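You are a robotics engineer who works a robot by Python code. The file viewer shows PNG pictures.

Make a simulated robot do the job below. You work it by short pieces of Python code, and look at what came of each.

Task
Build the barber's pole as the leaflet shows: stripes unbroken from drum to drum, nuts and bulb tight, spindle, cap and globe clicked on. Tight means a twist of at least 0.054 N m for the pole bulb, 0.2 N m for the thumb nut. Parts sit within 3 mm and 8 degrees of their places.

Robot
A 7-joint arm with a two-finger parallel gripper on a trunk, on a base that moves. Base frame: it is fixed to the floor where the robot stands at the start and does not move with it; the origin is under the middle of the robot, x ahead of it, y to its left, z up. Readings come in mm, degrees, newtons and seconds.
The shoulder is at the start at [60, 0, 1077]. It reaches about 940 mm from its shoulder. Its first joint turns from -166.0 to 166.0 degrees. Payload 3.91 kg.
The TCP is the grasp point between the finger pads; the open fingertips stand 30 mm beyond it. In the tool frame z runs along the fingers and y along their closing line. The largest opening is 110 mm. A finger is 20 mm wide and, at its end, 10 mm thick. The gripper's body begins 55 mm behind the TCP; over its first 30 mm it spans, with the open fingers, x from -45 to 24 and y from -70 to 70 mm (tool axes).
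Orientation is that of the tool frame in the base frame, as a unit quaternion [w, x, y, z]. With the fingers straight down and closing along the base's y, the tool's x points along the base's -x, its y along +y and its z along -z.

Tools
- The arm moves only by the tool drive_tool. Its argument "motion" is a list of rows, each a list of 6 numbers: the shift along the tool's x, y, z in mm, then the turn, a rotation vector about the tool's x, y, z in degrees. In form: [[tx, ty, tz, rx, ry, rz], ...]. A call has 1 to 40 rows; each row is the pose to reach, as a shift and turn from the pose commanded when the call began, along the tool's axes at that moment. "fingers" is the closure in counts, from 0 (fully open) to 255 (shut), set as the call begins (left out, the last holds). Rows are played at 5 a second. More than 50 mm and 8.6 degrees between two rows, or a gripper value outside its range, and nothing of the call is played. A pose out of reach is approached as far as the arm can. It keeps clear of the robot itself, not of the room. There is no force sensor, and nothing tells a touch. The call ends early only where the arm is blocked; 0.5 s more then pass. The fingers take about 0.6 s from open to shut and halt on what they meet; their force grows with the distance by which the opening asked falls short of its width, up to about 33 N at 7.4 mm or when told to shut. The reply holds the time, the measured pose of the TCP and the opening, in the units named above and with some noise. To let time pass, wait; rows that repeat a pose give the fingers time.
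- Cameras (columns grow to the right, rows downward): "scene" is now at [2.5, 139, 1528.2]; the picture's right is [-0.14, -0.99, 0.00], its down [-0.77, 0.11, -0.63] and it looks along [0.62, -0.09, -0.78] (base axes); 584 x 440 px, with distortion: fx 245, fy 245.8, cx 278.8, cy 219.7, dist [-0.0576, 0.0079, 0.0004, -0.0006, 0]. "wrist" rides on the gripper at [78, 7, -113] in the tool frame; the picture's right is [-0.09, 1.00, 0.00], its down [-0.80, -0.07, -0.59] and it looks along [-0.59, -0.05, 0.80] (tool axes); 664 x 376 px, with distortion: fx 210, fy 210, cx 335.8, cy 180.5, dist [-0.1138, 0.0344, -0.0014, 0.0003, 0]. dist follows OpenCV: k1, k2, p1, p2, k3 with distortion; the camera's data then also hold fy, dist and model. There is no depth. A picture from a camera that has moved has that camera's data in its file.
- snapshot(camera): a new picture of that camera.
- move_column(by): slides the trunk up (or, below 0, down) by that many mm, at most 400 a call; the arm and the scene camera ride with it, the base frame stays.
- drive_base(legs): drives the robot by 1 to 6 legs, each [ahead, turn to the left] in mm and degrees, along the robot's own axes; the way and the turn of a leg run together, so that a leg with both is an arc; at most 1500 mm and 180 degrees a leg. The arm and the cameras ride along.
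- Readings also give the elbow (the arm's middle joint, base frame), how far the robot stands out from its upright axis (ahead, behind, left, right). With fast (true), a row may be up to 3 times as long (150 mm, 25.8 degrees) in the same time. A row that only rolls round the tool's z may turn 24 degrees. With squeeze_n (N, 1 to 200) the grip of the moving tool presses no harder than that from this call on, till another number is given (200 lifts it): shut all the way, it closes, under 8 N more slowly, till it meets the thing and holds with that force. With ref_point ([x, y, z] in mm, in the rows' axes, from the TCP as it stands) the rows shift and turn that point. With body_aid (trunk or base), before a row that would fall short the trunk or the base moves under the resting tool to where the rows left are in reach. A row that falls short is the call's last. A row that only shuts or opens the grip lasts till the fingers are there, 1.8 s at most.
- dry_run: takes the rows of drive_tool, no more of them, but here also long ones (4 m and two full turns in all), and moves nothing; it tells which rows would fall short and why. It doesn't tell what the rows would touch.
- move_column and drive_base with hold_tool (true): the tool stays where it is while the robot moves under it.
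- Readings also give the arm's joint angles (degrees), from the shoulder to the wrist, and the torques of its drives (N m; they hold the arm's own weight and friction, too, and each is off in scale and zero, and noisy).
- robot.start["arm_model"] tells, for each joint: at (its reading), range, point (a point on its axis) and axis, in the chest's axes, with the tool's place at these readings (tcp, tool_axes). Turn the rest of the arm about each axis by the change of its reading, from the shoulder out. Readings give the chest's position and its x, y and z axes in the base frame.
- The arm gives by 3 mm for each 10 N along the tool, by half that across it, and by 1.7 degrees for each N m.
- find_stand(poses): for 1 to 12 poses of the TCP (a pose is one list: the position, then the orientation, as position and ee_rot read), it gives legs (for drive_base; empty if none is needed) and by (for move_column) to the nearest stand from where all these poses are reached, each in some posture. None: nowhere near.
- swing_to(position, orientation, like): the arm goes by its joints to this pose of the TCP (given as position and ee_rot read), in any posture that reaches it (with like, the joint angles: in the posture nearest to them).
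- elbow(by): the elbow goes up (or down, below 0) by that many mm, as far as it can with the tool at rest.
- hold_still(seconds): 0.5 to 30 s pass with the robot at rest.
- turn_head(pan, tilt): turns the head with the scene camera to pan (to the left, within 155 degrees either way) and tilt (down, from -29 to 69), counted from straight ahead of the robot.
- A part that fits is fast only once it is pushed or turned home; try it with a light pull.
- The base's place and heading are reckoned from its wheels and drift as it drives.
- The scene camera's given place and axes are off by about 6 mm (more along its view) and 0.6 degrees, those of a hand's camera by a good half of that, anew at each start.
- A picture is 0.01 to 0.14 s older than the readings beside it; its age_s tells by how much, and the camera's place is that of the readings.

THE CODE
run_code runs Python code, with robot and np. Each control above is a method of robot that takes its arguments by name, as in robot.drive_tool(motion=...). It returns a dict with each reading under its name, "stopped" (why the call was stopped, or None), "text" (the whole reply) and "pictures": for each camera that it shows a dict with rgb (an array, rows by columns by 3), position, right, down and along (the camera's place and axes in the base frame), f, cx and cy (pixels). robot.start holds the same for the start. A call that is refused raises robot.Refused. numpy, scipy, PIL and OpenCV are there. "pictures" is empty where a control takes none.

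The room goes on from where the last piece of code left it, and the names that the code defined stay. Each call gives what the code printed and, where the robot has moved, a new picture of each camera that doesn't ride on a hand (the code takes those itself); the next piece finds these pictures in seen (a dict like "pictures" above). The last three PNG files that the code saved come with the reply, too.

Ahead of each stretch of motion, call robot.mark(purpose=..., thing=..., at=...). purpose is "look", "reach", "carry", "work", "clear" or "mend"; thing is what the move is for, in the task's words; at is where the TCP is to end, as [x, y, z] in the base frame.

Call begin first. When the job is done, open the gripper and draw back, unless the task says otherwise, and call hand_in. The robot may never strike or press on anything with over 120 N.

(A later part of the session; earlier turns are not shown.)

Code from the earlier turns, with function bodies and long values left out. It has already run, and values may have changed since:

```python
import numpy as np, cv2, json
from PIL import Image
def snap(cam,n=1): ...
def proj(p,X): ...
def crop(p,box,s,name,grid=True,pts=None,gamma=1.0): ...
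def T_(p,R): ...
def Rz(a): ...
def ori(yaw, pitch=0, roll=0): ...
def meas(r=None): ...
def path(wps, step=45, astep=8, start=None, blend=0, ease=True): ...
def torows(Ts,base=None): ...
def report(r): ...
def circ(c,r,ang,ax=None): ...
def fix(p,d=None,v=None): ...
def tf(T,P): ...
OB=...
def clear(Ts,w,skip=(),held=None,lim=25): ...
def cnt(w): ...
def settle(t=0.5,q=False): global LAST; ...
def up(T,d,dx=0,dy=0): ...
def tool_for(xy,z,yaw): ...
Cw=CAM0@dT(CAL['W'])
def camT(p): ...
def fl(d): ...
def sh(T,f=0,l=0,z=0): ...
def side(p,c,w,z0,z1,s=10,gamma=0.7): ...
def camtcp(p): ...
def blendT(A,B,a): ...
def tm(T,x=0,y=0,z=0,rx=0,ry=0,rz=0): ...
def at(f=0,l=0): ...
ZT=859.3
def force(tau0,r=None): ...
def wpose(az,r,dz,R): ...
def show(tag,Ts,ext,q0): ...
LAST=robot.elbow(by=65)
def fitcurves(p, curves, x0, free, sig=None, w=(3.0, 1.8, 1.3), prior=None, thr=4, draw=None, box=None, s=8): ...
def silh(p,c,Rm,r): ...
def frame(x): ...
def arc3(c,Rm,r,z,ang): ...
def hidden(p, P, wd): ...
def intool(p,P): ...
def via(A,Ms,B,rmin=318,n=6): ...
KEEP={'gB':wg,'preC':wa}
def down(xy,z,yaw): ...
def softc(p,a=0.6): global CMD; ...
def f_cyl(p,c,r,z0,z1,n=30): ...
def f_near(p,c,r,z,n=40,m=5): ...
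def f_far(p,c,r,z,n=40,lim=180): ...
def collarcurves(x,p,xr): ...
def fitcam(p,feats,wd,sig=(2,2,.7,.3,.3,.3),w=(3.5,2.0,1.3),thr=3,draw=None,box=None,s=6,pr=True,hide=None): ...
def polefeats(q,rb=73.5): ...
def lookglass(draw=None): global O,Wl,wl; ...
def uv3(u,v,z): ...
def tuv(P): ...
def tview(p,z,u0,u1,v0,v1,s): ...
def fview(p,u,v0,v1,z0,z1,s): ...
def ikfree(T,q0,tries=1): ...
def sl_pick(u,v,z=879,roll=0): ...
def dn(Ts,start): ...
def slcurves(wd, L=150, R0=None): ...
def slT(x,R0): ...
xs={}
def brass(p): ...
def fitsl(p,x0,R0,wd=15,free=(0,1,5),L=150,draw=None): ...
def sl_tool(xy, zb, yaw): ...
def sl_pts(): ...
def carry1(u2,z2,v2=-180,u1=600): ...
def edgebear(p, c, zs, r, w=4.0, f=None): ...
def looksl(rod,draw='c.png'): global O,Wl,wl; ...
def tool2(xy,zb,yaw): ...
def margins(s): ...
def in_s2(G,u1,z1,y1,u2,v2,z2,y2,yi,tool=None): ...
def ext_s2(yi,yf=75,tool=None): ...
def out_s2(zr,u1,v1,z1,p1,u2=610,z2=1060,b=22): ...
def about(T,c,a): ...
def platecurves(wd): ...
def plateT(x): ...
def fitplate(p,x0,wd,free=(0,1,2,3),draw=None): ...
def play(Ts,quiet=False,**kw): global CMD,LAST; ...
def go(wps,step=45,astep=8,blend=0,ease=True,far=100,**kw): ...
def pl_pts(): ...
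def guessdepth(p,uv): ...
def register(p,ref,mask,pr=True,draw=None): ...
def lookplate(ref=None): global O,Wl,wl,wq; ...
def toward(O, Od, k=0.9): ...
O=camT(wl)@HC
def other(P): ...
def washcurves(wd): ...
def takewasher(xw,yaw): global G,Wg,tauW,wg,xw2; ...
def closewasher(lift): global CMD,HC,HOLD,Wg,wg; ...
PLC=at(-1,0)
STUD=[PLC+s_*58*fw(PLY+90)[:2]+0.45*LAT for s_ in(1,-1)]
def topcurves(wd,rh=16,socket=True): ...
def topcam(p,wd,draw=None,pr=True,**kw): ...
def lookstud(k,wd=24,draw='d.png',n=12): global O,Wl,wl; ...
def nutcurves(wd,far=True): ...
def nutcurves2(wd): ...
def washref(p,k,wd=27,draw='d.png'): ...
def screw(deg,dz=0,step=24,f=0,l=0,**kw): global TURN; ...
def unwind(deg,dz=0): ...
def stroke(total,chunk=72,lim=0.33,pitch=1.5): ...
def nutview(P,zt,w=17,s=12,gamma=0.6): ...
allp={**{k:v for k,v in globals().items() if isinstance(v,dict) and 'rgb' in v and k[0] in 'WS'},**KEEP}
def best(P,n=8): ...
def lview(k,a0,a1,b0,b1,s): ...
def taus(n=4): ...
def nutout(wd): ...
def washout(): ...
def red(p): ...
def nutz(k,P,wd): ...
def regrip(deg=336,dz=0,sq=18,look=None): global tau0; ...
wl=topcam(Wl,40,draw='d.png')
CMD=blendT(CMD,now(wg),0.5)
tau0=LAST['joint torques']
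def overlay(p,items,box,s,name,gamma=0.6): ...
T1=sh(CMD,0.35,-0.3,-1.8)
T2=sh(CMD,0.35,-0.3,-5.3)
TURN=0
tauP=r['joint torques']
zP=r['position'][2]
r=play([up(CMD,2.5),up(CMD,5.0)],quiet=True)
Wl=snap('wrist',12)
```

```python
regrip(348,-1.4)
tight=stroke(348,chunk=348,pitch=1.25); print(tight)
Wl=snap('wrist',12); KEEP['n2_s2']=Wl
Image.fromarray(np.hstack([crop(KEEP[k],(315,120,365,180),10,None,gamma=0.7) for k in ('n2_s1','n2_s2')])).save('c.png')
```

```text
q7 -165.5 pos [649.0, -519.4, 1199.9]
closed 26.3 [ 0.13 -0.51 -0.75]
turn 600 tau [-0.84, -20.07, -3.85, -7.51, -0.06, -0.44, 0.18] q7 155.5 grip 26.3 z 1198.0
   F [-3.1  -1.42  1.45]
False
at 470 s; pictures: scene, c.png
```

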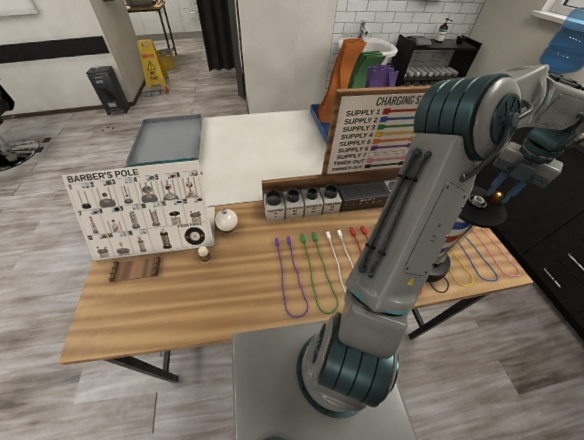

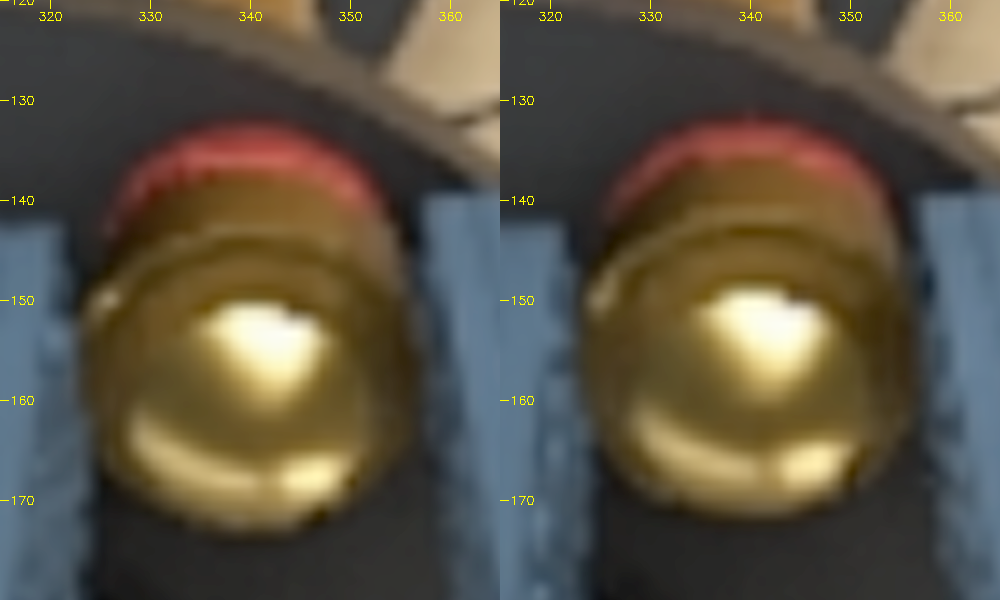

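```python
regrip(348,-0.3)
tight=stroke(358,chunk=358,pitch=1.25); print(tight)
if not tight:
    regrip(358,0)
    tight=stroke(358,chunk=179,pitch=1.25); print(tight)
Wl=snap('wrist',12); KEEP['n2_s4']=Wl
Image.fromarray(np.hstack([crop(KEEP[k],(315,120,365,180),10,None,gamma=0.7) for k in ('n2_s2','n2_s4')])).save('c.png')
```

```text
q7 -165.9 pos [650.3, -518.8, 1198.7]
closed 26.4 [-0.11 -0.71 -0.49]
turn 958 tau [0.21, -19.27, -4.39, -6.93, -0.55, 0.02, 0.2] q7 164.1 grip 26.4 z 1199.0
   F [-6.11 -0.31  0.4 ]
False
q7 -165.8 pos [648.7, -520.4, 1197.4]
closed 26.7 [-2.45  0.89 -0.28]
turn 1137 tau [0.48, -19.69, -1.47, -7.83, -0.56, 0.25, 0.16] q7 0.2 grip 26.7 z 1196.8
   F [-4.28  0.2  -0.43]
turn 1316 tau [0.77, -19.02, -5.18, -7.2, -0.51, 0.2, 0.14] q7 164.5 grip 26.7 z 1196.3
   F [-6.71 -0.03  0.76]
False
at 489 s; pictures: scene, c.png
```

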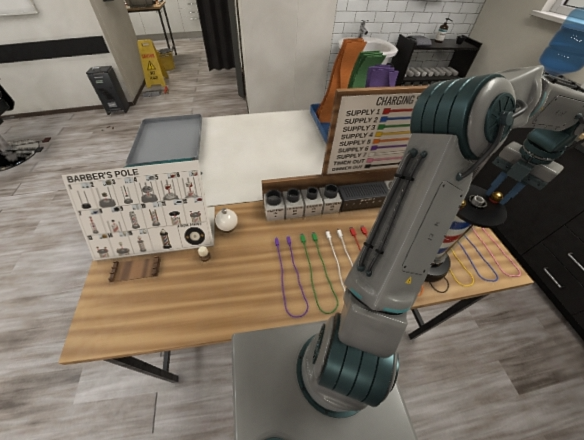

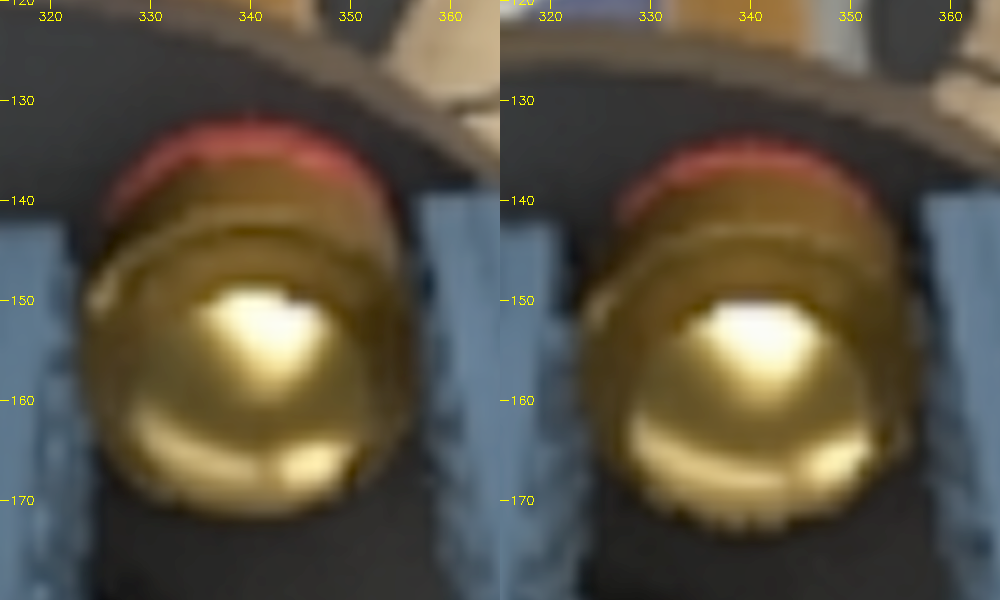

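```python
regrip(312,0,sq=28)
r=screw(96,0.33); hi=0
while TURN<1316+305:
    t7=r['joint torques'][6]
    if t7>0.42: break
    hi+=t7>0.3
    if hi>2: break
    r=screw(24,0.08,step=8) if t7>0.24 else screw(36,0.12,step=18)
report(r)
Wl=snap('wrist',12); KEEP['n2_s5']=Wl; crop(Wl,(230,60,500,220),4,'c.png',gamma=0.7)
```

```text
q7 -123.5 pos [650.8, -520.5, 1196.5]
closed 25.9 [-0.04 -0.03  0.25]
turn 1412 tau [-0.48, -20.26, 0.35, -8.61, 0.19, -0.14, 0.12] q7 -33.7 grip 25.9 z 1195.4
turn 1448 tau [-0.12, -19.89, -0.66, -8.56, -0.16, -0.19, 0.38] q7 -0.9 grip 25.9 z 1195.3
turn 1472 tau [-0.1, -20.23, -1.32, -7.69, 0.04, -0.02, 0.32] q7 21.4 grip 26.6 z 1195.3
turn 1496 tau [-0.33, -19.34, -1.61, -8.41, 0.02, 0.01, 0.5] q7 43.1 grip 26.7 z 1196.9
t 497.5 pos [ 649.3 -518.3 1196.9] err [-0.28 -0.4  -1.9 ] aerr [ 0.31 -0.08  0.75] grip 26.7 stopped None
  q [44.3, 30.9, -23.1, 77.9, 12.1, 73.5, 43.1] tau [-0.33, -19.34, -1.61, -8.41, 0.02, 0.01, 0.5] chest [211.0, -113.7, 1157.1] elbow [452.4, -234.7, 1462.3]
at 497 s; pictures: scene, c.png
```

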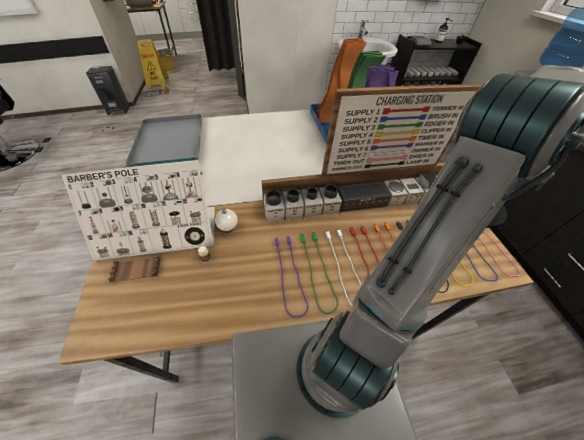

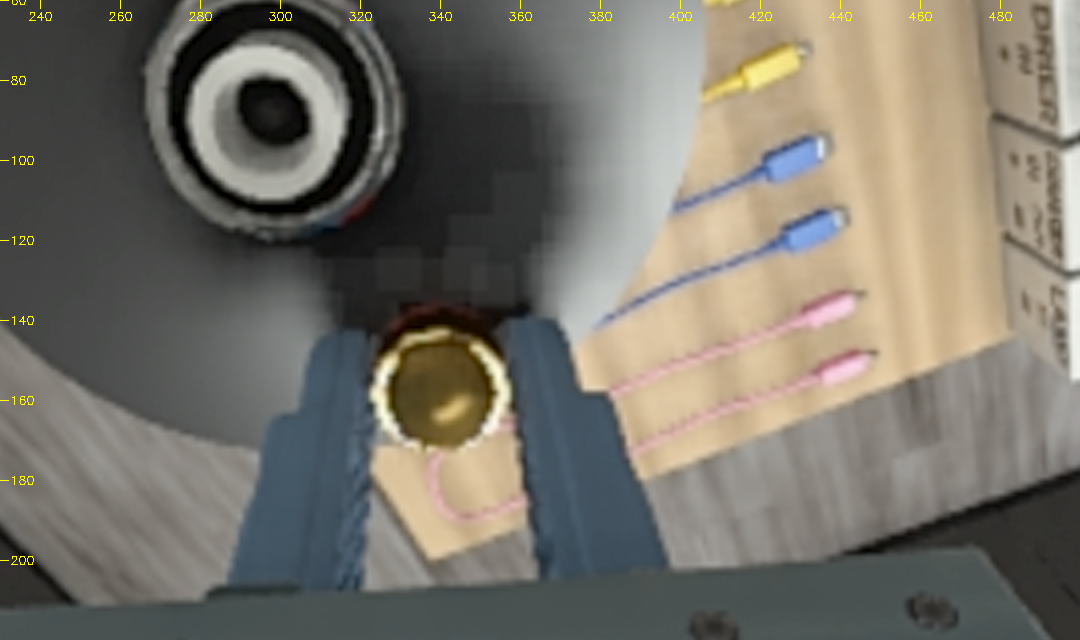

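```python
OB['nutB']=(STUD[1][0],STUD[1][1],14,1164,1185)
allp.update(KEEP)
bxy=np.array([608.,296.])
for t in best(np.array([*bxy,ZT+40]),14): print(t)
ims=[side(fix(KEEP[k]),bxy,32,ZT-8,ZT+78,s=7) for k in ('gdE','preE','gdC')]
Image.fromarray(np.hstack(ims)).save('c.png')
Image.fromarray(np.hstack([crop(KEEP['pren2'],(220,90,300,170),8,None,gamma=0.8),crop(KEEP['gn2'],(200,105,280,185),8,None,gamma=0.8)])).save('d.png')
Image.fromarray(np.hstack([lview('preS2',-350,-280,0,98,8),lview('preS2',-282,-210,0,98,8)])).save('e.png')
```

```text
(143, 'gn2', array([231., 169.]), 48)
(147, 'gn2open', array([232., 169.]), 48)
(170, 'pren2', array([250., 142.]), 56)
(231, 'W18', array([550., 104.]), 18)
(246, 'gplate', array([156., 224.]), 29)
(268, 'preplate', array([186., 196.]), 37)
(279, 'gdE', array([127., 197.]), 1)
(281, 'gcap', array([244., 290.]), 23)
(282, 'W2', array([84., 41.]), 41)
(298, 'precap', array([254., 260.]), 30)
(304, 'preE', array([160., 160.]), 8)
(358, 'preD', array([ 71., 166.]), 7)
(404, 'gdC', array([253., 189.]), 0)
(436, 'W3', array([201., 213.]), 28)
at 497 s; pictures: c.png, d.png, e.png
```

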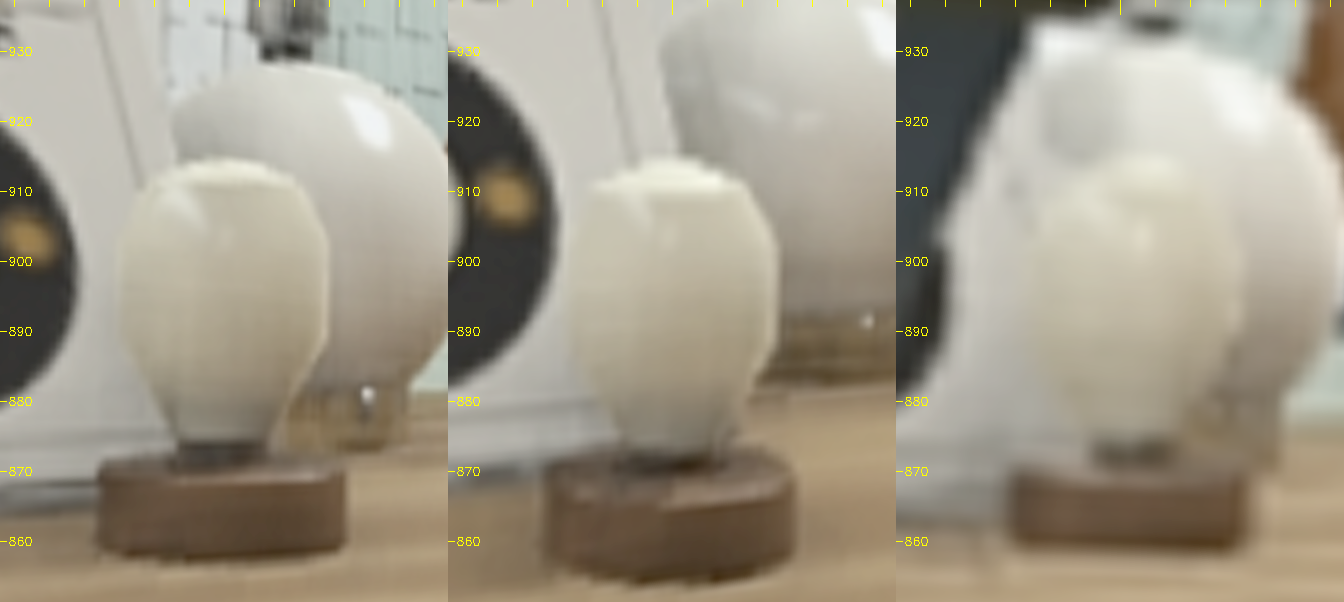

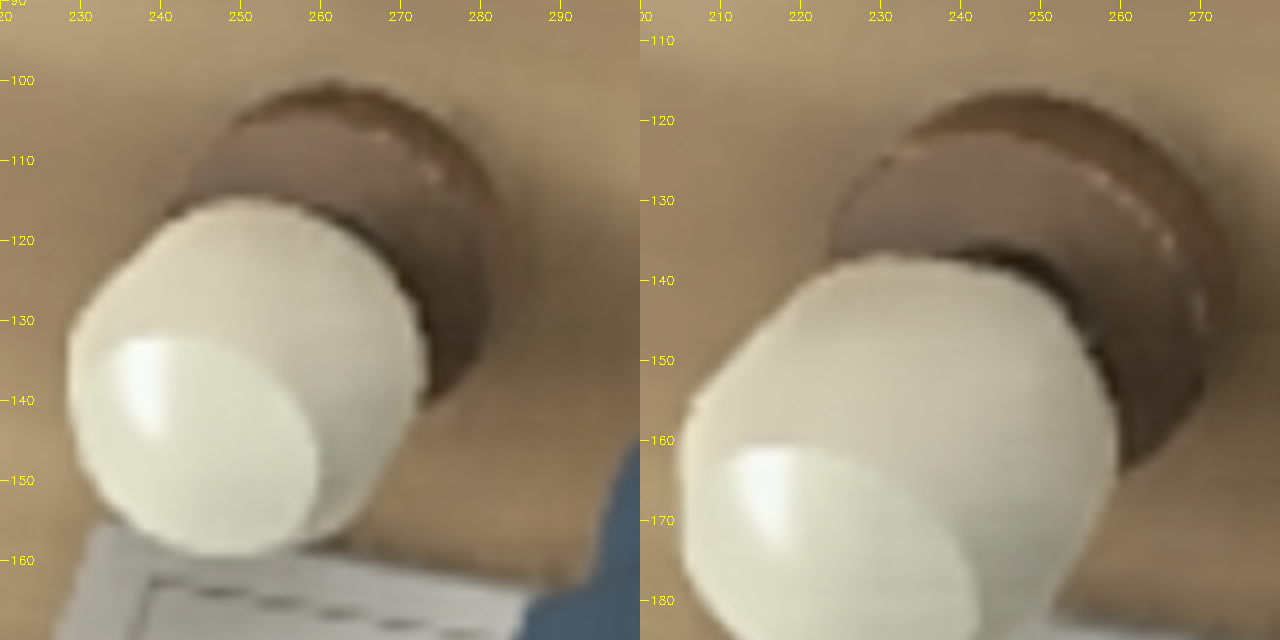

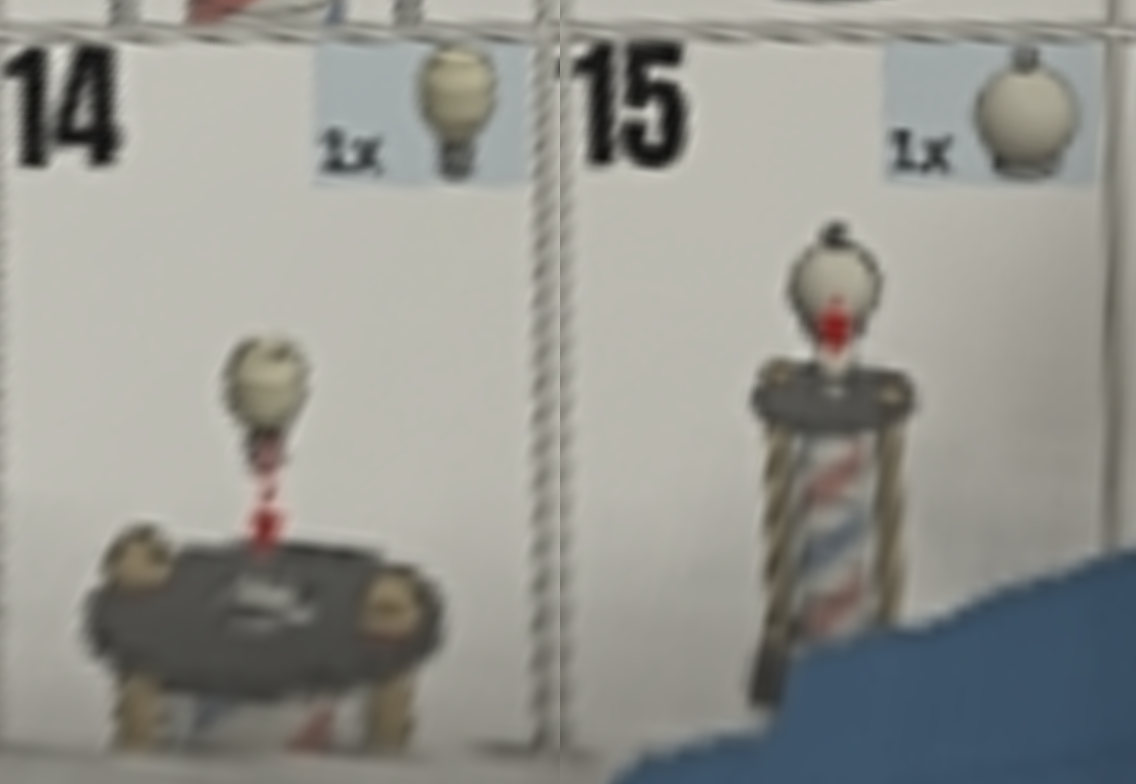

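```python
def revcurves(prof,wd=None,zmin=-1e9,extra=None,cap=None):
  # outline of a body of revolution; x = foot (3), unused, tilts (2), radius offset
  prof=np.array(prof,float)
  S=np.c_[np.interp(np.linspace(0,len(prof)-1,400),np.arange(len(prof)),prof[:,0]),np.interp(np.linspace(0,len(prof)-1,400),np.arange(len(prof)),prof[:,1])]
  def curves(x,p,xr):
    xm=x if xr is None else xr; c,Rm=frame(xm)
    an=np.radians(np.arange(0,360,3.)); Q=np.stack([np.outer(S[:,1]+xm[6],np.cos(an)),np.outer(S[:,1]+xm[6],np.sin(an)),np.outer(S[:,0],np.ones(len(an)))],-1).reshape(-1,3)
    W=c+Q@Rm.T; d=W-p['position']; ax=d.mean(0); ax/=np.linalg.norm(ax); e1=np.cross(ax,Rm[:,2]); e1/=np.linalg.norm(e1); e2=np.cross(ax,e1)
    uv=np.c_[d@e1,d@e2]/(d@ax)[:,None]; th=np.radians(np.arange(0,360,3.)); N=np.c_[np.cos(th),np.sin(th)]
    from scipy.spatial import ConvexHull
    h=ConvexHull(uv).vertices; H=uv[h]; Qh=Q[h]; L=np.r_[0,np.cumsum(np.linalg.norm(np.roll(H,-1,0)-H,axis=1))]; s=np.linspace(0,L[-1],140,endpoint=False)
    i=np.clip(np.searchsorted(L,s,'right')-1,0,len(h)-1); t=((s-L[i])/(L[i+1]-L[i]))[:,None]; j=(i+1)%len(h)
    q=Qh[i]*(1-t)+Qh[j]*t; dq=H[j]-H[i]; Tn=dq[:,:1]*e1+dq[:,1:]*e2; Tn/=np.linalg.norm(Tn,axis=1)[:,None]
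    rr=np.hypot(q[:,0],q[:,1])[:,None]+1e-9; q=q+(x[6]-xm[6])*np.c_[q[:,:2]/rr,np.zeros(len(q))]
    c,Rm=frame(x); P=c+q@Rm.T; m=q[:,2]>zmin
    if xr is None:
        m&=~hidden(p,P,wd)
        if extra is not None: m&=extra(p,P)
    return [(P,Tn,m)]
  return curves
BP=[(15.5,7.5),(30,14.7),(43,14.7),(53,10.3),(56,0.5)]
for k in ('pren2','gn2open','gn2','gdE','preE'):
    p=fix(KEEP[k]); xb,n,e=fitcurves(p,revcurves(BP,42 if 'n2' in k else None,zmin=18),[*bxy,ZT,0,0,0,0],(0,1,6) if 'n2' in k else (0,1,2),w=(5,3,1.5),draw={'pren2':'c.png','gn2':'d.png','gdE':'e.png'}.get(k),s=10); print(k,xb,n,e)
```

```text
pren2 [605.1  295.77 859.3    0.     0.     0.    -0.06] 136 0.20562900095503553
gn2open [605.85 295.21 859.3    0.     0.     0.     0.05] 124 0.19582199565435043
gn2 [605.16 296.04 859.3    0.     0.     0.    -0.2 ] 124 0.20194585994045605
gdE [607.75 295.91 859.29   0.     0.     0.     0.  ] 114 0.20538080449718688
preE [605.53 296.33 859.08   0.     0.     0.     0.  ] 96 0.2193609631779354
at 497 s; pictures: c.png, d.png, e.png
```

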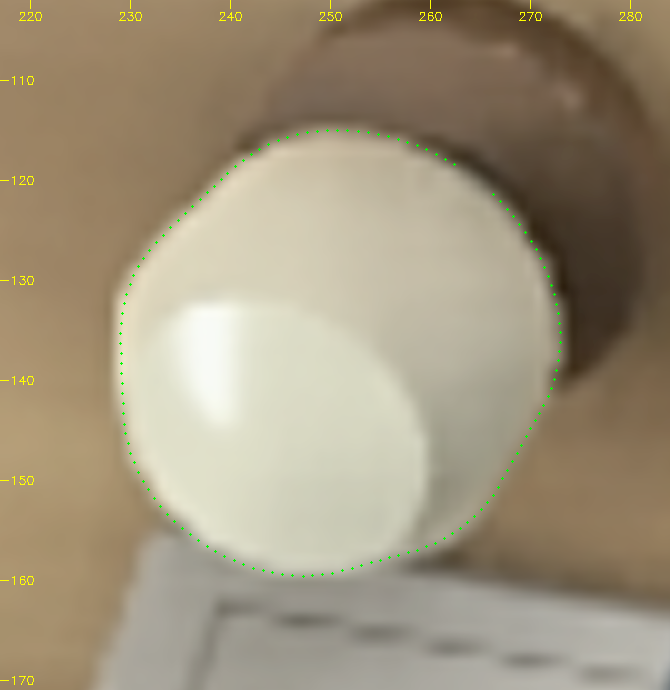

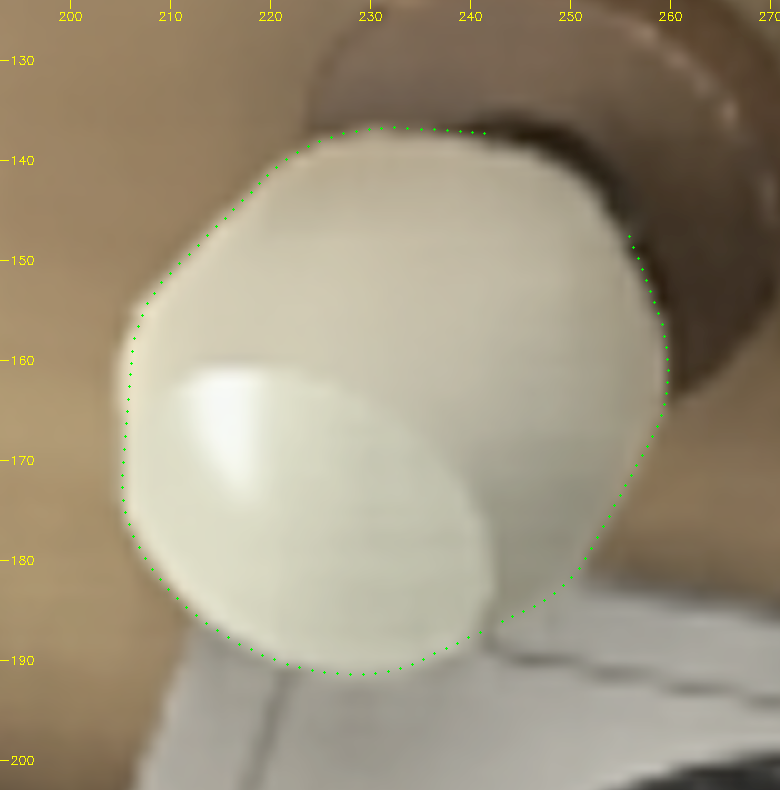

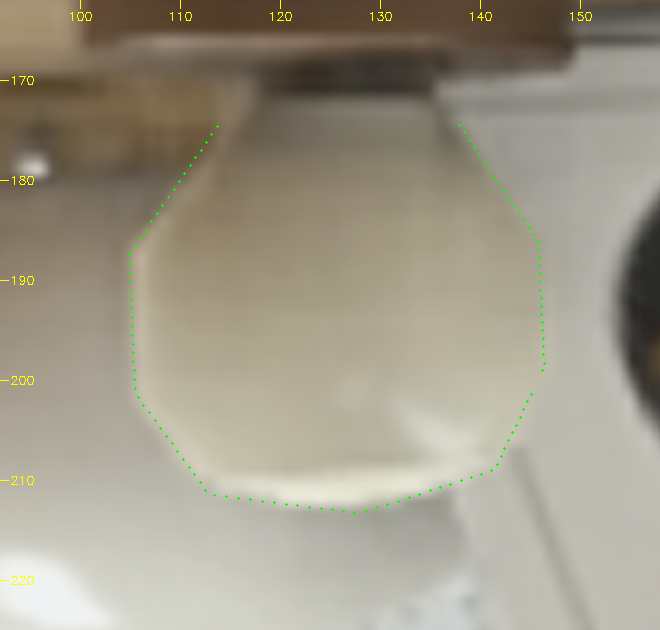

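```python
robot.mark(purpose='clear',thing='second thumb nut',at=[float(v) for v in up(CMD,42)[:3,3]])
play([CMD]*2,fingers=cnt(40),quiet=True); CMD=blendT(CMD,meas(),0.6)
y0=np.degrees(np.arctan2(-CMD[1,0],-CMD[0,0])); print(y0)
bxy=np.array([605.4,295.7]); yb=25; Gb=down(bxy,ZT+53,yb); Pre=up(Gb,45)
robot.mark(purpose='reach',thing='pole bulb',at=[float(v) for v in Gb[:3,3]])
A=up(CMD,44); M0=down(at(-15,140),1236,y0+(yb-y0)*0.3)
Ts=[A,M0]+via(M0,[wpose(12,345,150,ori(y0+(yb-y0)*0.68,0))],up(Gb,100),rmin=330)+[Pre]
P=path(Ts,step=45,astep=8,blend=20)
OB['bulb']=(*bxy,15,ZT,ZT+56)
clear(dn(P,CMD)[3:]+[Gb],46,skip=('table','bulb'),lim=25); clear(dn(P,CMD)[3:],46,skip=('table',),lim=25)
s=show('b',dn(P,CMD),[Gb],LAST['joint angles'])
d=robot.dry_run(motion=torows(P)); print(len(P),d['text'][:300])
```

```text
-99.88986656626872
clear 78 {('finger', 'nutB'): (22.2, 0), ('finger', 'nutA'): (23.0, 10)}
clear 77 {('finger', 'nutB'): (22.2, 0), ('finger', 'nutA'): (23.0, 10), ('finger', 'bulb'): (14.4, 76)}
b L 942 end [-24.  43.  19. 102. -21.  39.  41.] ext [ -25.   48.   17.  101.  -23.   34.   43.  506.   92. 1387.] j2 2..48 j4max 129 err 0.1
24 every row is in reach
at 498 s; pictures: scene
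```

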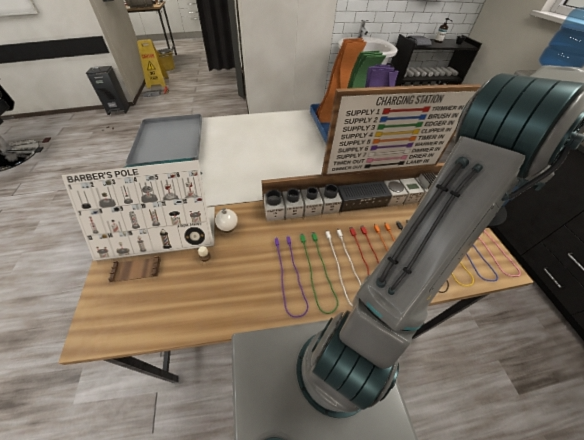

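```python
play(P,fingers=cnt(46),quiet=True); settle()
Wa=snap('wrist',10); wa=fix(Wa); print('cam err',camtcp(wa)[:3,3]-Pre[:3,3]); KEEP['prebulb']=Wa
xb,n,e=fitcurves(wa,revcurves(BP,46,zmin=18),[*bxy,ZT,0,0,0,0],(0,1,6),w=(5,3,1.5),draw='c.png',s=12); print(xb,n,e,intool(wa,xb[:3]))
Image.fromarray(Wa['rgb']).resize((1328,752),Image.BICUBIC).save('w.png')
```

```text
t 503.9 pos [605.4 298.5 957.5] err [0.  2.8 0.2] aerr [ 0.11  0.02 -0.18] grip 46.4 stopped None
  q [-24.2, 42.8, 18.9, 101.2, -20.3, 39.2, 41.0] tau [-0.15, -21.47, 3.1, -6.01, -0.03, -0.07, 0.1] chest [210.9, -113.4, 1157.2] elbow [494.0, 74.6, 1413.1]
cam err [ 0.29  1.9  -0.79]
[605.31 294.72 859.3    0.     0.     0.     0.21] 140 0.17925541880965928 [ 1.59 -2.65 97.21]
at 504 s; pictures: scene, c.png, w.png
```

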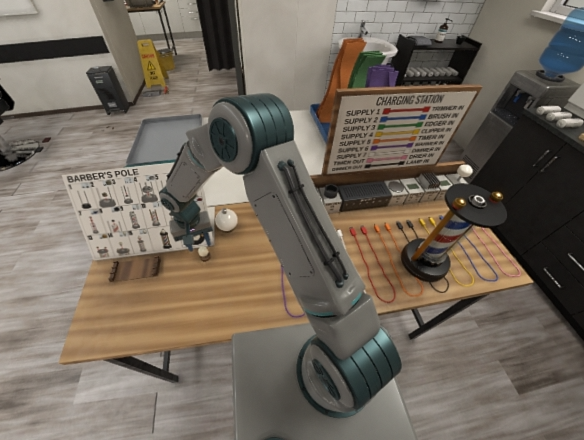

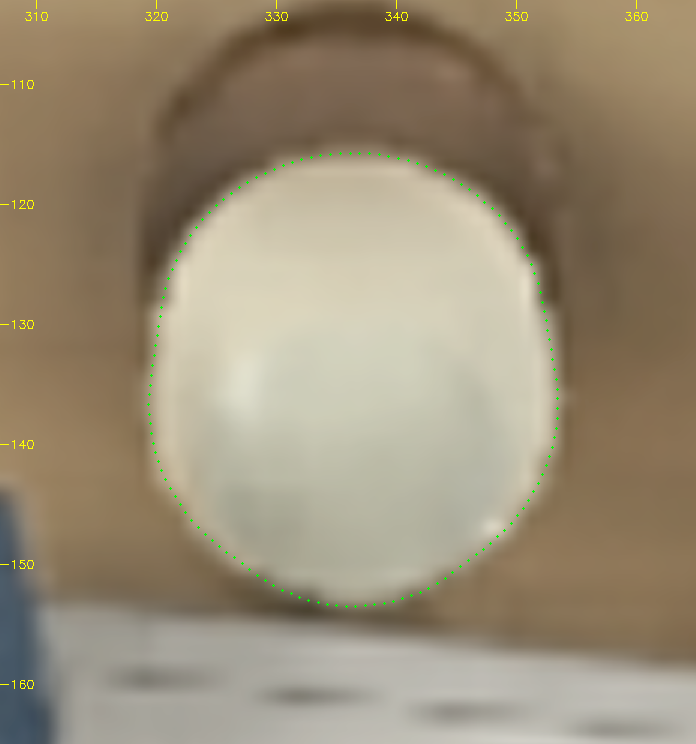

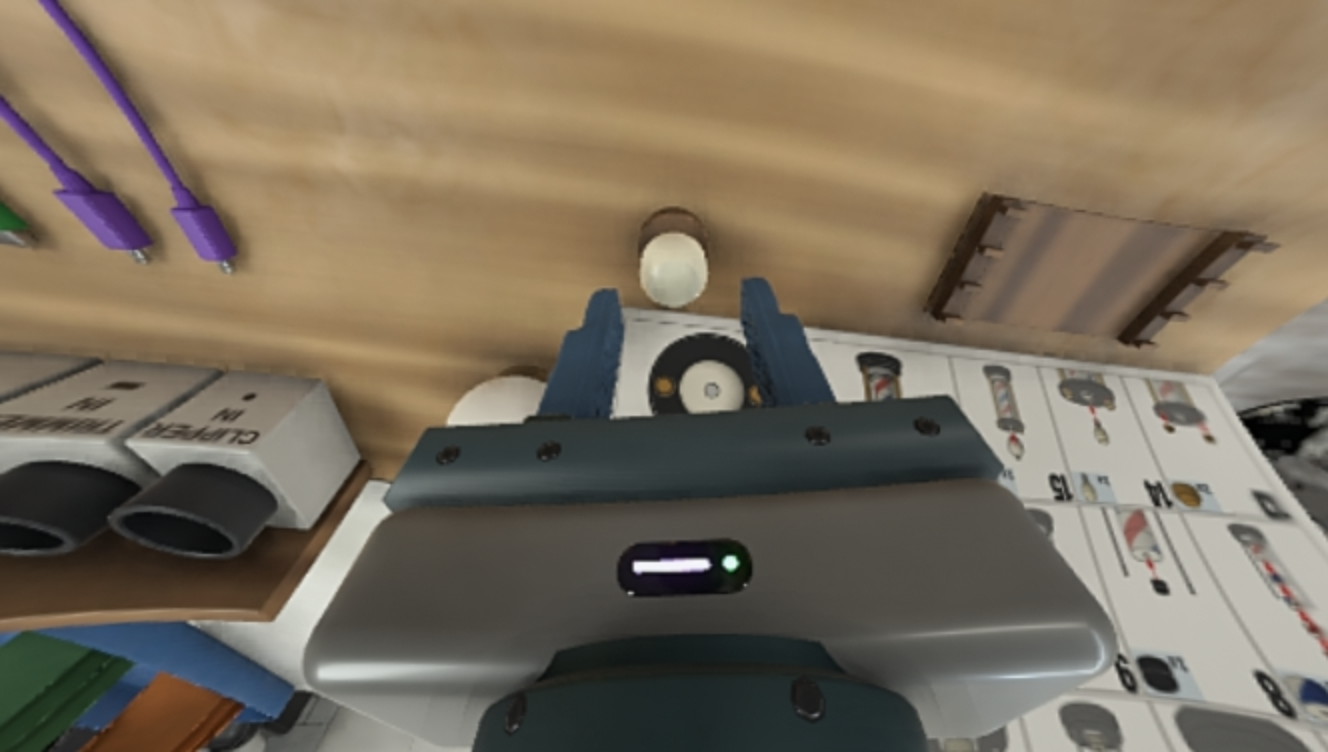

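```python
softc(wa,0.75); tauW=LAST['joint torques']
G=down(xb[:2],ZT+53,yb)
go([up(G,30),G],step=14,astep=8,far=55,quiet=True); settle()
Wg=snap('wrist',10); wg=fix(Wg); print('cam err',camtcp(wg)[:3,3]-G[:3,3],'force',force(tauW)); KEEP['gbopen']=Wg
xb2,n,e=fitcurves(wg,revcurves(BP,46,zmin=18),xb,(0,1,6),w=(4,3,1.5),draw='c.png',s=12); print(xb2,n,e,intool(wg,xb2[:3]))
xb3,n,e=fitcurves(wg,revcurves(BP,46,zmin=18),xb2,(0,1,4,5,6),w=(1.5,1.2)); print(xb3,n,e,intool(wg,xb3[:3]))
```

```text
t 505.8 pos [607.6 294.4 913.8] err [ 2.29 -0.32  1.5 ] aerr [ 0.11  0.02 -0.18] grip 46.4 stopped None
  q [-25.5, 47.4, 16.6, 101.4, -21.8, 34.2, 42.0] tau [-0.36, -22.03, 3.11, -5.62, 0.01, -0.06, 0.11] chest [211.0, -113.4, 1157.2] elbow [509.5, 87.9, 1385.8]
cam err [ 1.71 -0.13 -0.45] force [-0.76 -0.26  1.21]
[605.67 295.18 859.3    0.     0.     0.     0.03] 125 0.2740672119078527 [ 1.01  0.96 52.55]
[605.53 294.9  859.3    0.    -0.42   0.07   0.01] 120 0.23530877366631137 [ 1.26  0.76 52.55]
at 506 s; pictures: scene, c.png
```

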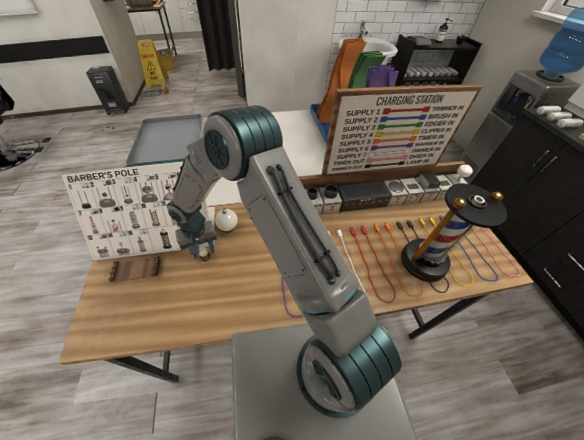

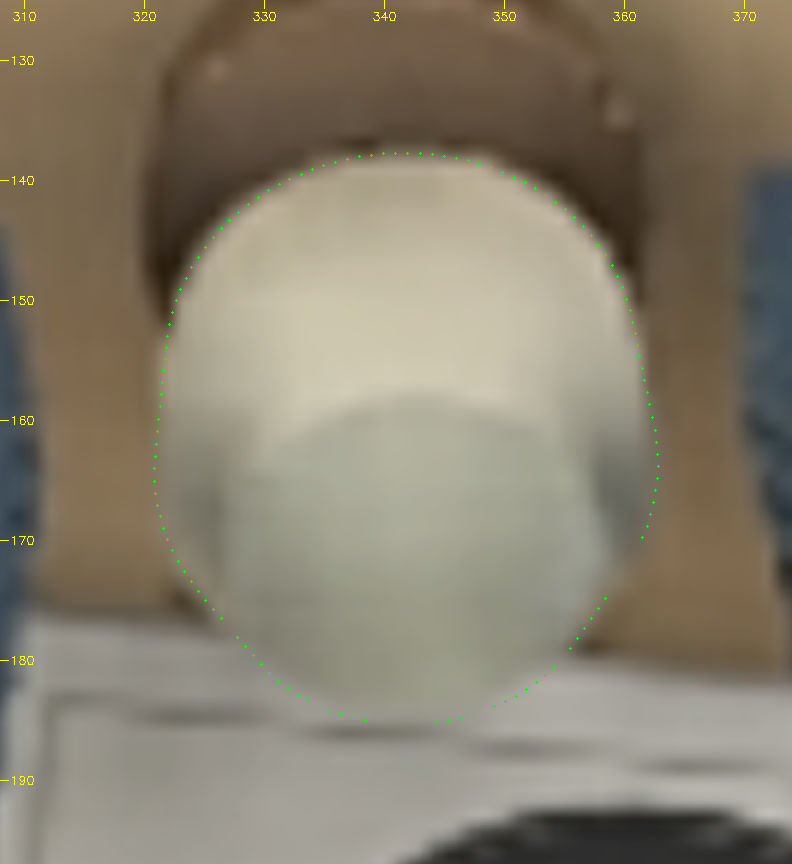

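```python
T1=tm(CMD,x=0.8,y=0.85)
play([T1]*3,fingers=255,squeeze_n=9,quiet=True); settle()
Wg=snap('wrist',12); wg=fix(Wg); Tc=camtcp(wg); print(Tc[:3,3],'force',force(tauW)); KEEP['gb']=Wg
xb2,n,e=fitcurves(wg,revcurves(BP,30,zmin=18),xb2,(0,1),w=(3,1.5),draw='c.png',s=12); print(xb2,n,e,intool(wg,xb2[:3]))
xb3,n,e=fitcurves(wg,revcurves(BP,30,zmin=18),xb2,(0,1,4,5),w=(1.5,1.2)); print(xb3,n,e,intool(wg,xb3[:3]))
```

```text
t 507.4 pos [605.3 294.  912.9] err [ 1.08 -1.16  0.6 ] aerr [-0.02  0.11 -0.18] grip 29.1 stopped None
  q [-25.7, 47.3, 16.6, 101.6, -21.8, 34.2, 42.0] tau [-0.5, -21.88, 2.87, -5.8, -0.05, -0.06, 0.13] chest [211.0, -113.4, 1157.2] elbow [504.3, 90.9, 1388.4]
[605.98 294.26 912.88] force [-0.4  -0.19  0.78]
[606.15 294.32 859.3    0.     0.     0.     0.03] 84 0.3051771391761626 [-0.18 -0.21 53.58]
[607.42 295.05 859.3    0.     1.18  -1.9    0.03] 86 0.19960622441688045 [-1.64 -0.09 53.58]
at 507 s; pictures: scene, c.png
```

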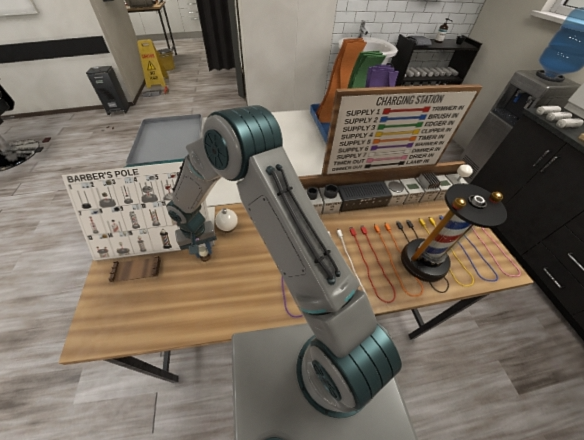

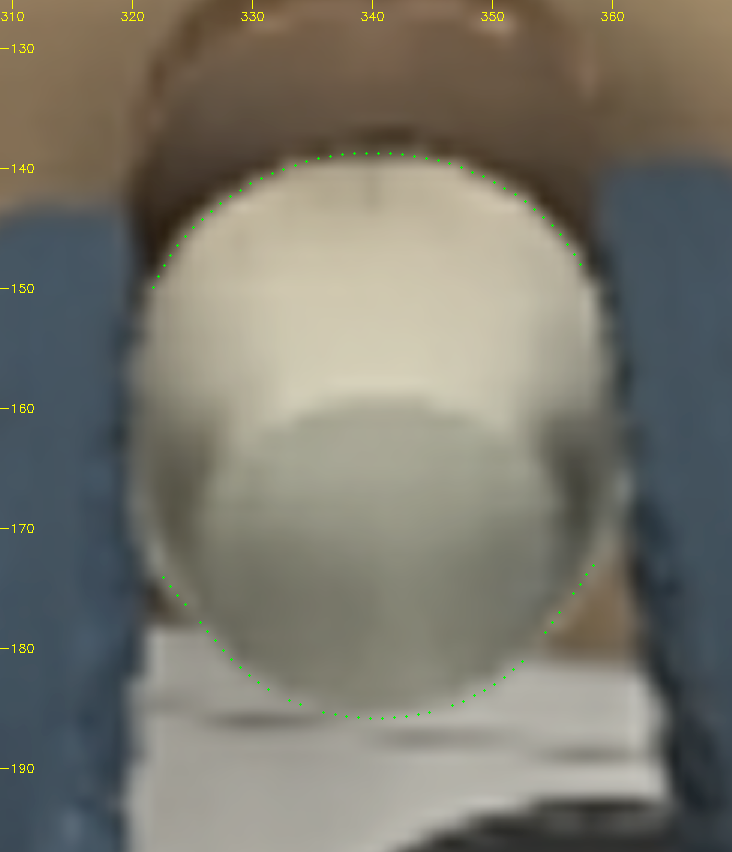

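```python
yaw=np.degrees(np.arctan2(-Tc[1,0],-Tc[0,0]))
HC=np.linalg.inv(camT(wg))@T_(tf(Tc,[[-0.3,-0.1,53.6]])[0],Rz(yaw)); HOLD=Cw@HC
OB.pop('bulb',None); OB['holder']=(*bxy,18,ZT,ZT+12)
robot.mark(purpose='carry',thing='pole bulb',at=[float(PLC[0]),float(PLC[1]),1220.0])
lift=[up(CMD,5),up(CMD,14),up(CMD,28)]
YS=122
E=tool_for(PLC,1181,YS)
A=up(CMD,100); M0=down(at(-20,140),1256,YS-14)
Ts=[A]+via(A,[wpose(10,350,175,ori(68,0))],M0,rmin=330)+[up(E,22),E]
P=lift+path(Ts,step=42,astep=8,blend=22,start=lift[-1])
clear(dn(P,CMD)[3:],30,skip=('table',),held=np.vstack([circ([0,0,53.6],7,np.arange(0,360,45)),circ([0,0,23],15,np.arange(0,360,45))]),lim=22)
s=show('c',dn(P,CMD),[up(E,-20)],LAST['joint angles'])
d=robot.dry_run(motion=torows(P)); print(len(P),d['text'][:300])
r=play(P,quiet=True); settle(); tau0=LAST['joint torques']
Wl=snap('wrist',12); KEEP['b_pre']=Wl; Image.fromarray(Wl['rgb']).resize((1328,752),Image.BICUBIC).save('w.png')
wl=topcam(Wl,30,draw='d.png',socket=False,rh=17); O=camT(wl)@HC; print('foot off centre',fl(O[:2,3]-PLC),O[2,3],np.degrees(fl(O[:2,2])))
```

```text
clear 75 {('held', 'nutA'): (17.3, 70), ('held', 'socket'): (6.0, 74), ('held', 'top'): (20.7, 74), ('held', 'ring'): (14.0, 74)}
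c L 921 end [  59.   21.    4.   85.   -2.   74. -165.] ext [  59.   21.    4.   87.   -2.   71. -165.  388. -227. 1497.] j2 1..46 j4max 127 err 0.0
26 every row is in reach
t 513.4 pos [ 635.2 -463.1 1235.3] err [-1.24  0.95  0.7 ] aerr [-0.34  0.2   0.1 ] grip 29.1 stopped None
  q [61.9, 20.5, 7.7, 85.4, -3.3, 74.2, -164.3] tau [-0.44, -18.07, 1.33, -8.5, -0.03, -0.13, 0.15] chest [211.0, -113.8, 1157.1] elbow [383.4, -228.6, 1499.1]
camera shift [ 2.28 -0.99] 0.07 78 0.1
foot off centre [ 0.51 -1.31] 1182.3134473628043 [0.29 0.24]
at 513 s; pictures: scene, w.png, d.png
```

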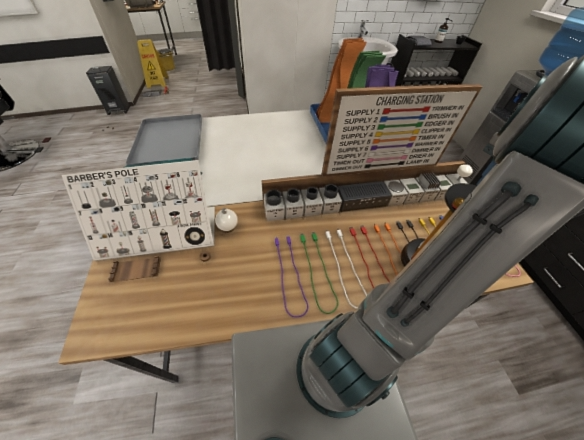

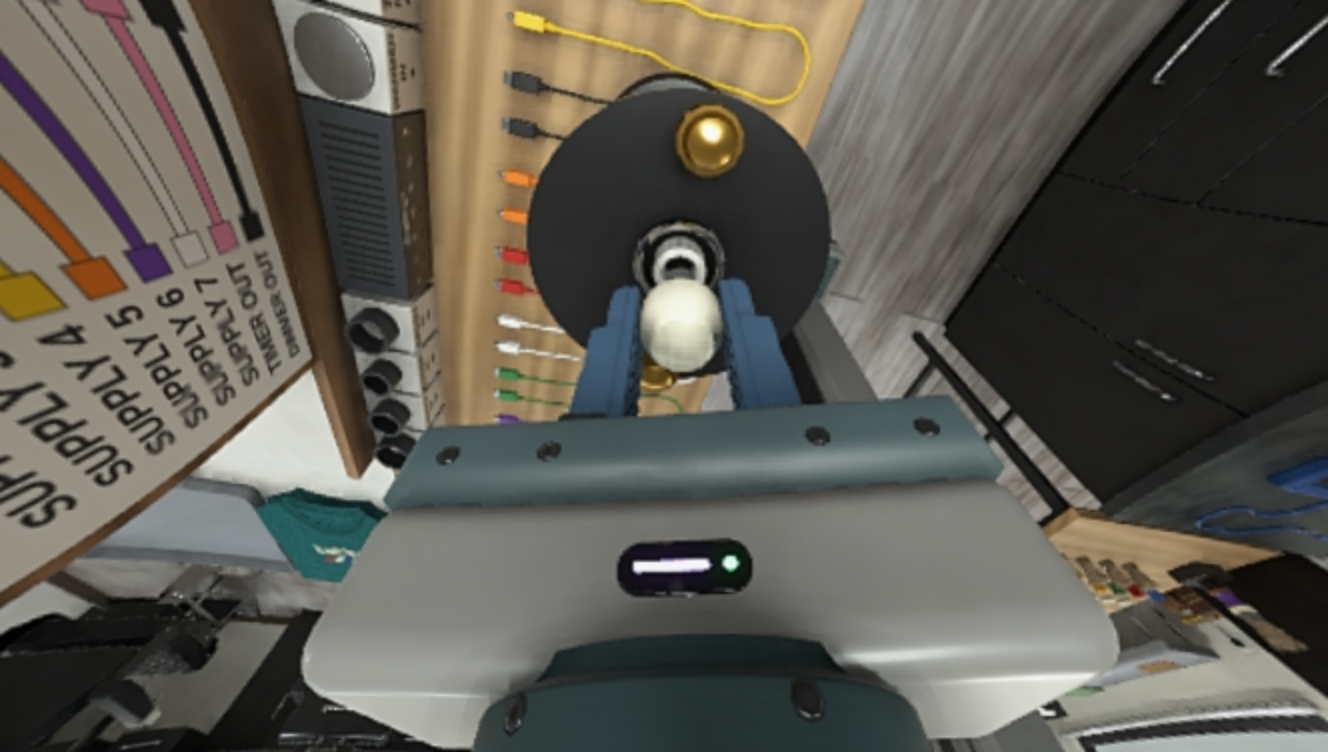

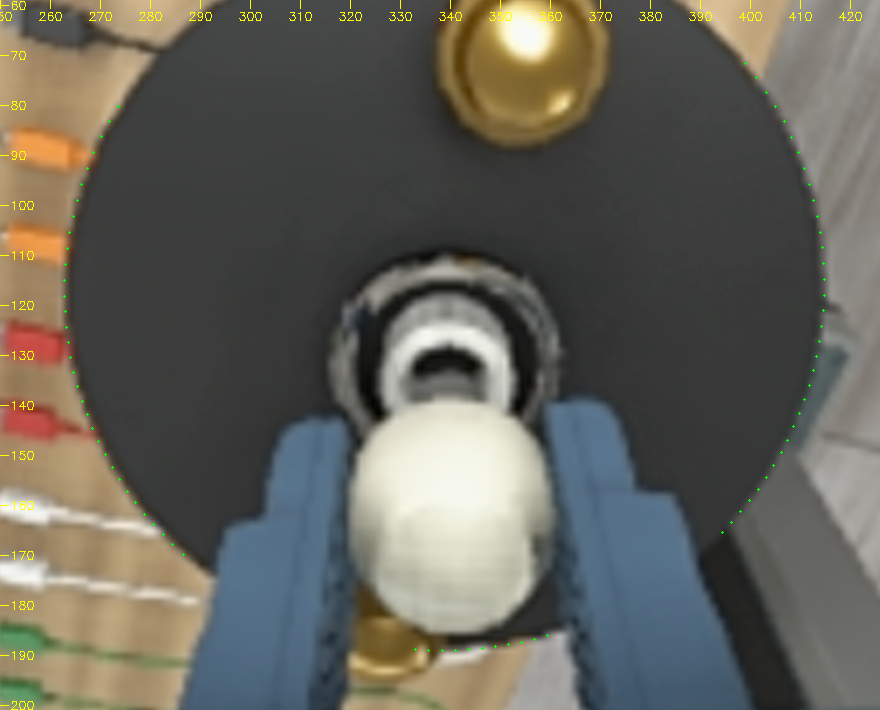

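```python
def sockcurves(x,p,xr):
    c,Rm=frame(x); xm=x if xr is None else xr; a0,ha,dz=silh(p,*frame(xm),12)
    return [(*arc3(c,Rm,8.15,0,a0+np.linspace(-70,70,30)),np.ones(30,bool)),(*arc3(c,Rm,12.1,0,a0+np.r_[np.linspace(-105,-60,12),np.linspace(60,105,12)]),np.ones(24,bool))]
def lookbulb(n=12,sock=True):
    global Wl,wl,O,xs
    Wl=snap('wrist',n); wl=topcam(Wl,30,draw='d.png',socket=False,rh=17); O=camT(wl)@HC
    print('foot off centre',fl(O[:2,3]-PLC),'z %.2f'%O[2,3],'tilt',np.degrees(fl(O[:2,2])),'force',force(tau0))
    if sock:
        xs,n,e=fitcurves(wl,sockcurves,[*PLC,1172.5,0,0,0],(0,1),w=(2,1.2)); print('socket off centre',fl(xs[:2]-PLC),n,e)
    pts=np.vstack([proj(wl,tf(O,circ([0,0,0.8],6.75,np.arange(0,360,10)))),proj(wl,circ([*PLC,1172.5],8.15,np.arange(0,360,10))),proj(wl,circ([*PLC,1172.5],12.1,np.arange(0,360,8)))])
    Image.fromarray(np.hstack([crop(wl,(318,110,362,160),15,None,gamma=0.7),crop(wl,(318,110,362,160),15,None,pts=pts,gamma=0.7)])).save('c.png')
lookbulb()
xb3,n,e=fitcurves(wl,revcurves(BP,30,zmin=18),[*O[:3,3],0,0,0,0],(0,1,4,5),w=(2,1.2),draw='e.png',s=12); print(xb3,n,e,intool(wl,xb3[:3]))
xb2,n,e=fitcurves(wl,revcurves(BP,30,zmin=18),[*O[:3,3],0,0,0,0],(0,1),w=(2,1.2)); print(xb2,n,e,intool(wl,xb2[:3]))
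```

```text
camera shift [ 2.29 -0.98] 0.06 78 0.1
foot off centre [ 0.52 -1.3 ] z 1182.30 tilt [0.29 0.24] force [0. 0. 0.]
socket off centre [0.01 0.08] 54 0.19360813836947188
[ 637.32 -464.23 1182.3     0.      0.86   -0.09    0.  ] 90 0.12264748205248549 [-0.77 -0.72 53.59]
[ 637.27 -464.81 1182.3     0.      0.      0.      0.  ] 90 0.1766946688107574 [-0.31 -0.37 53.6 ]
at 513 s; pictures: d.png, c.png, e.png
```

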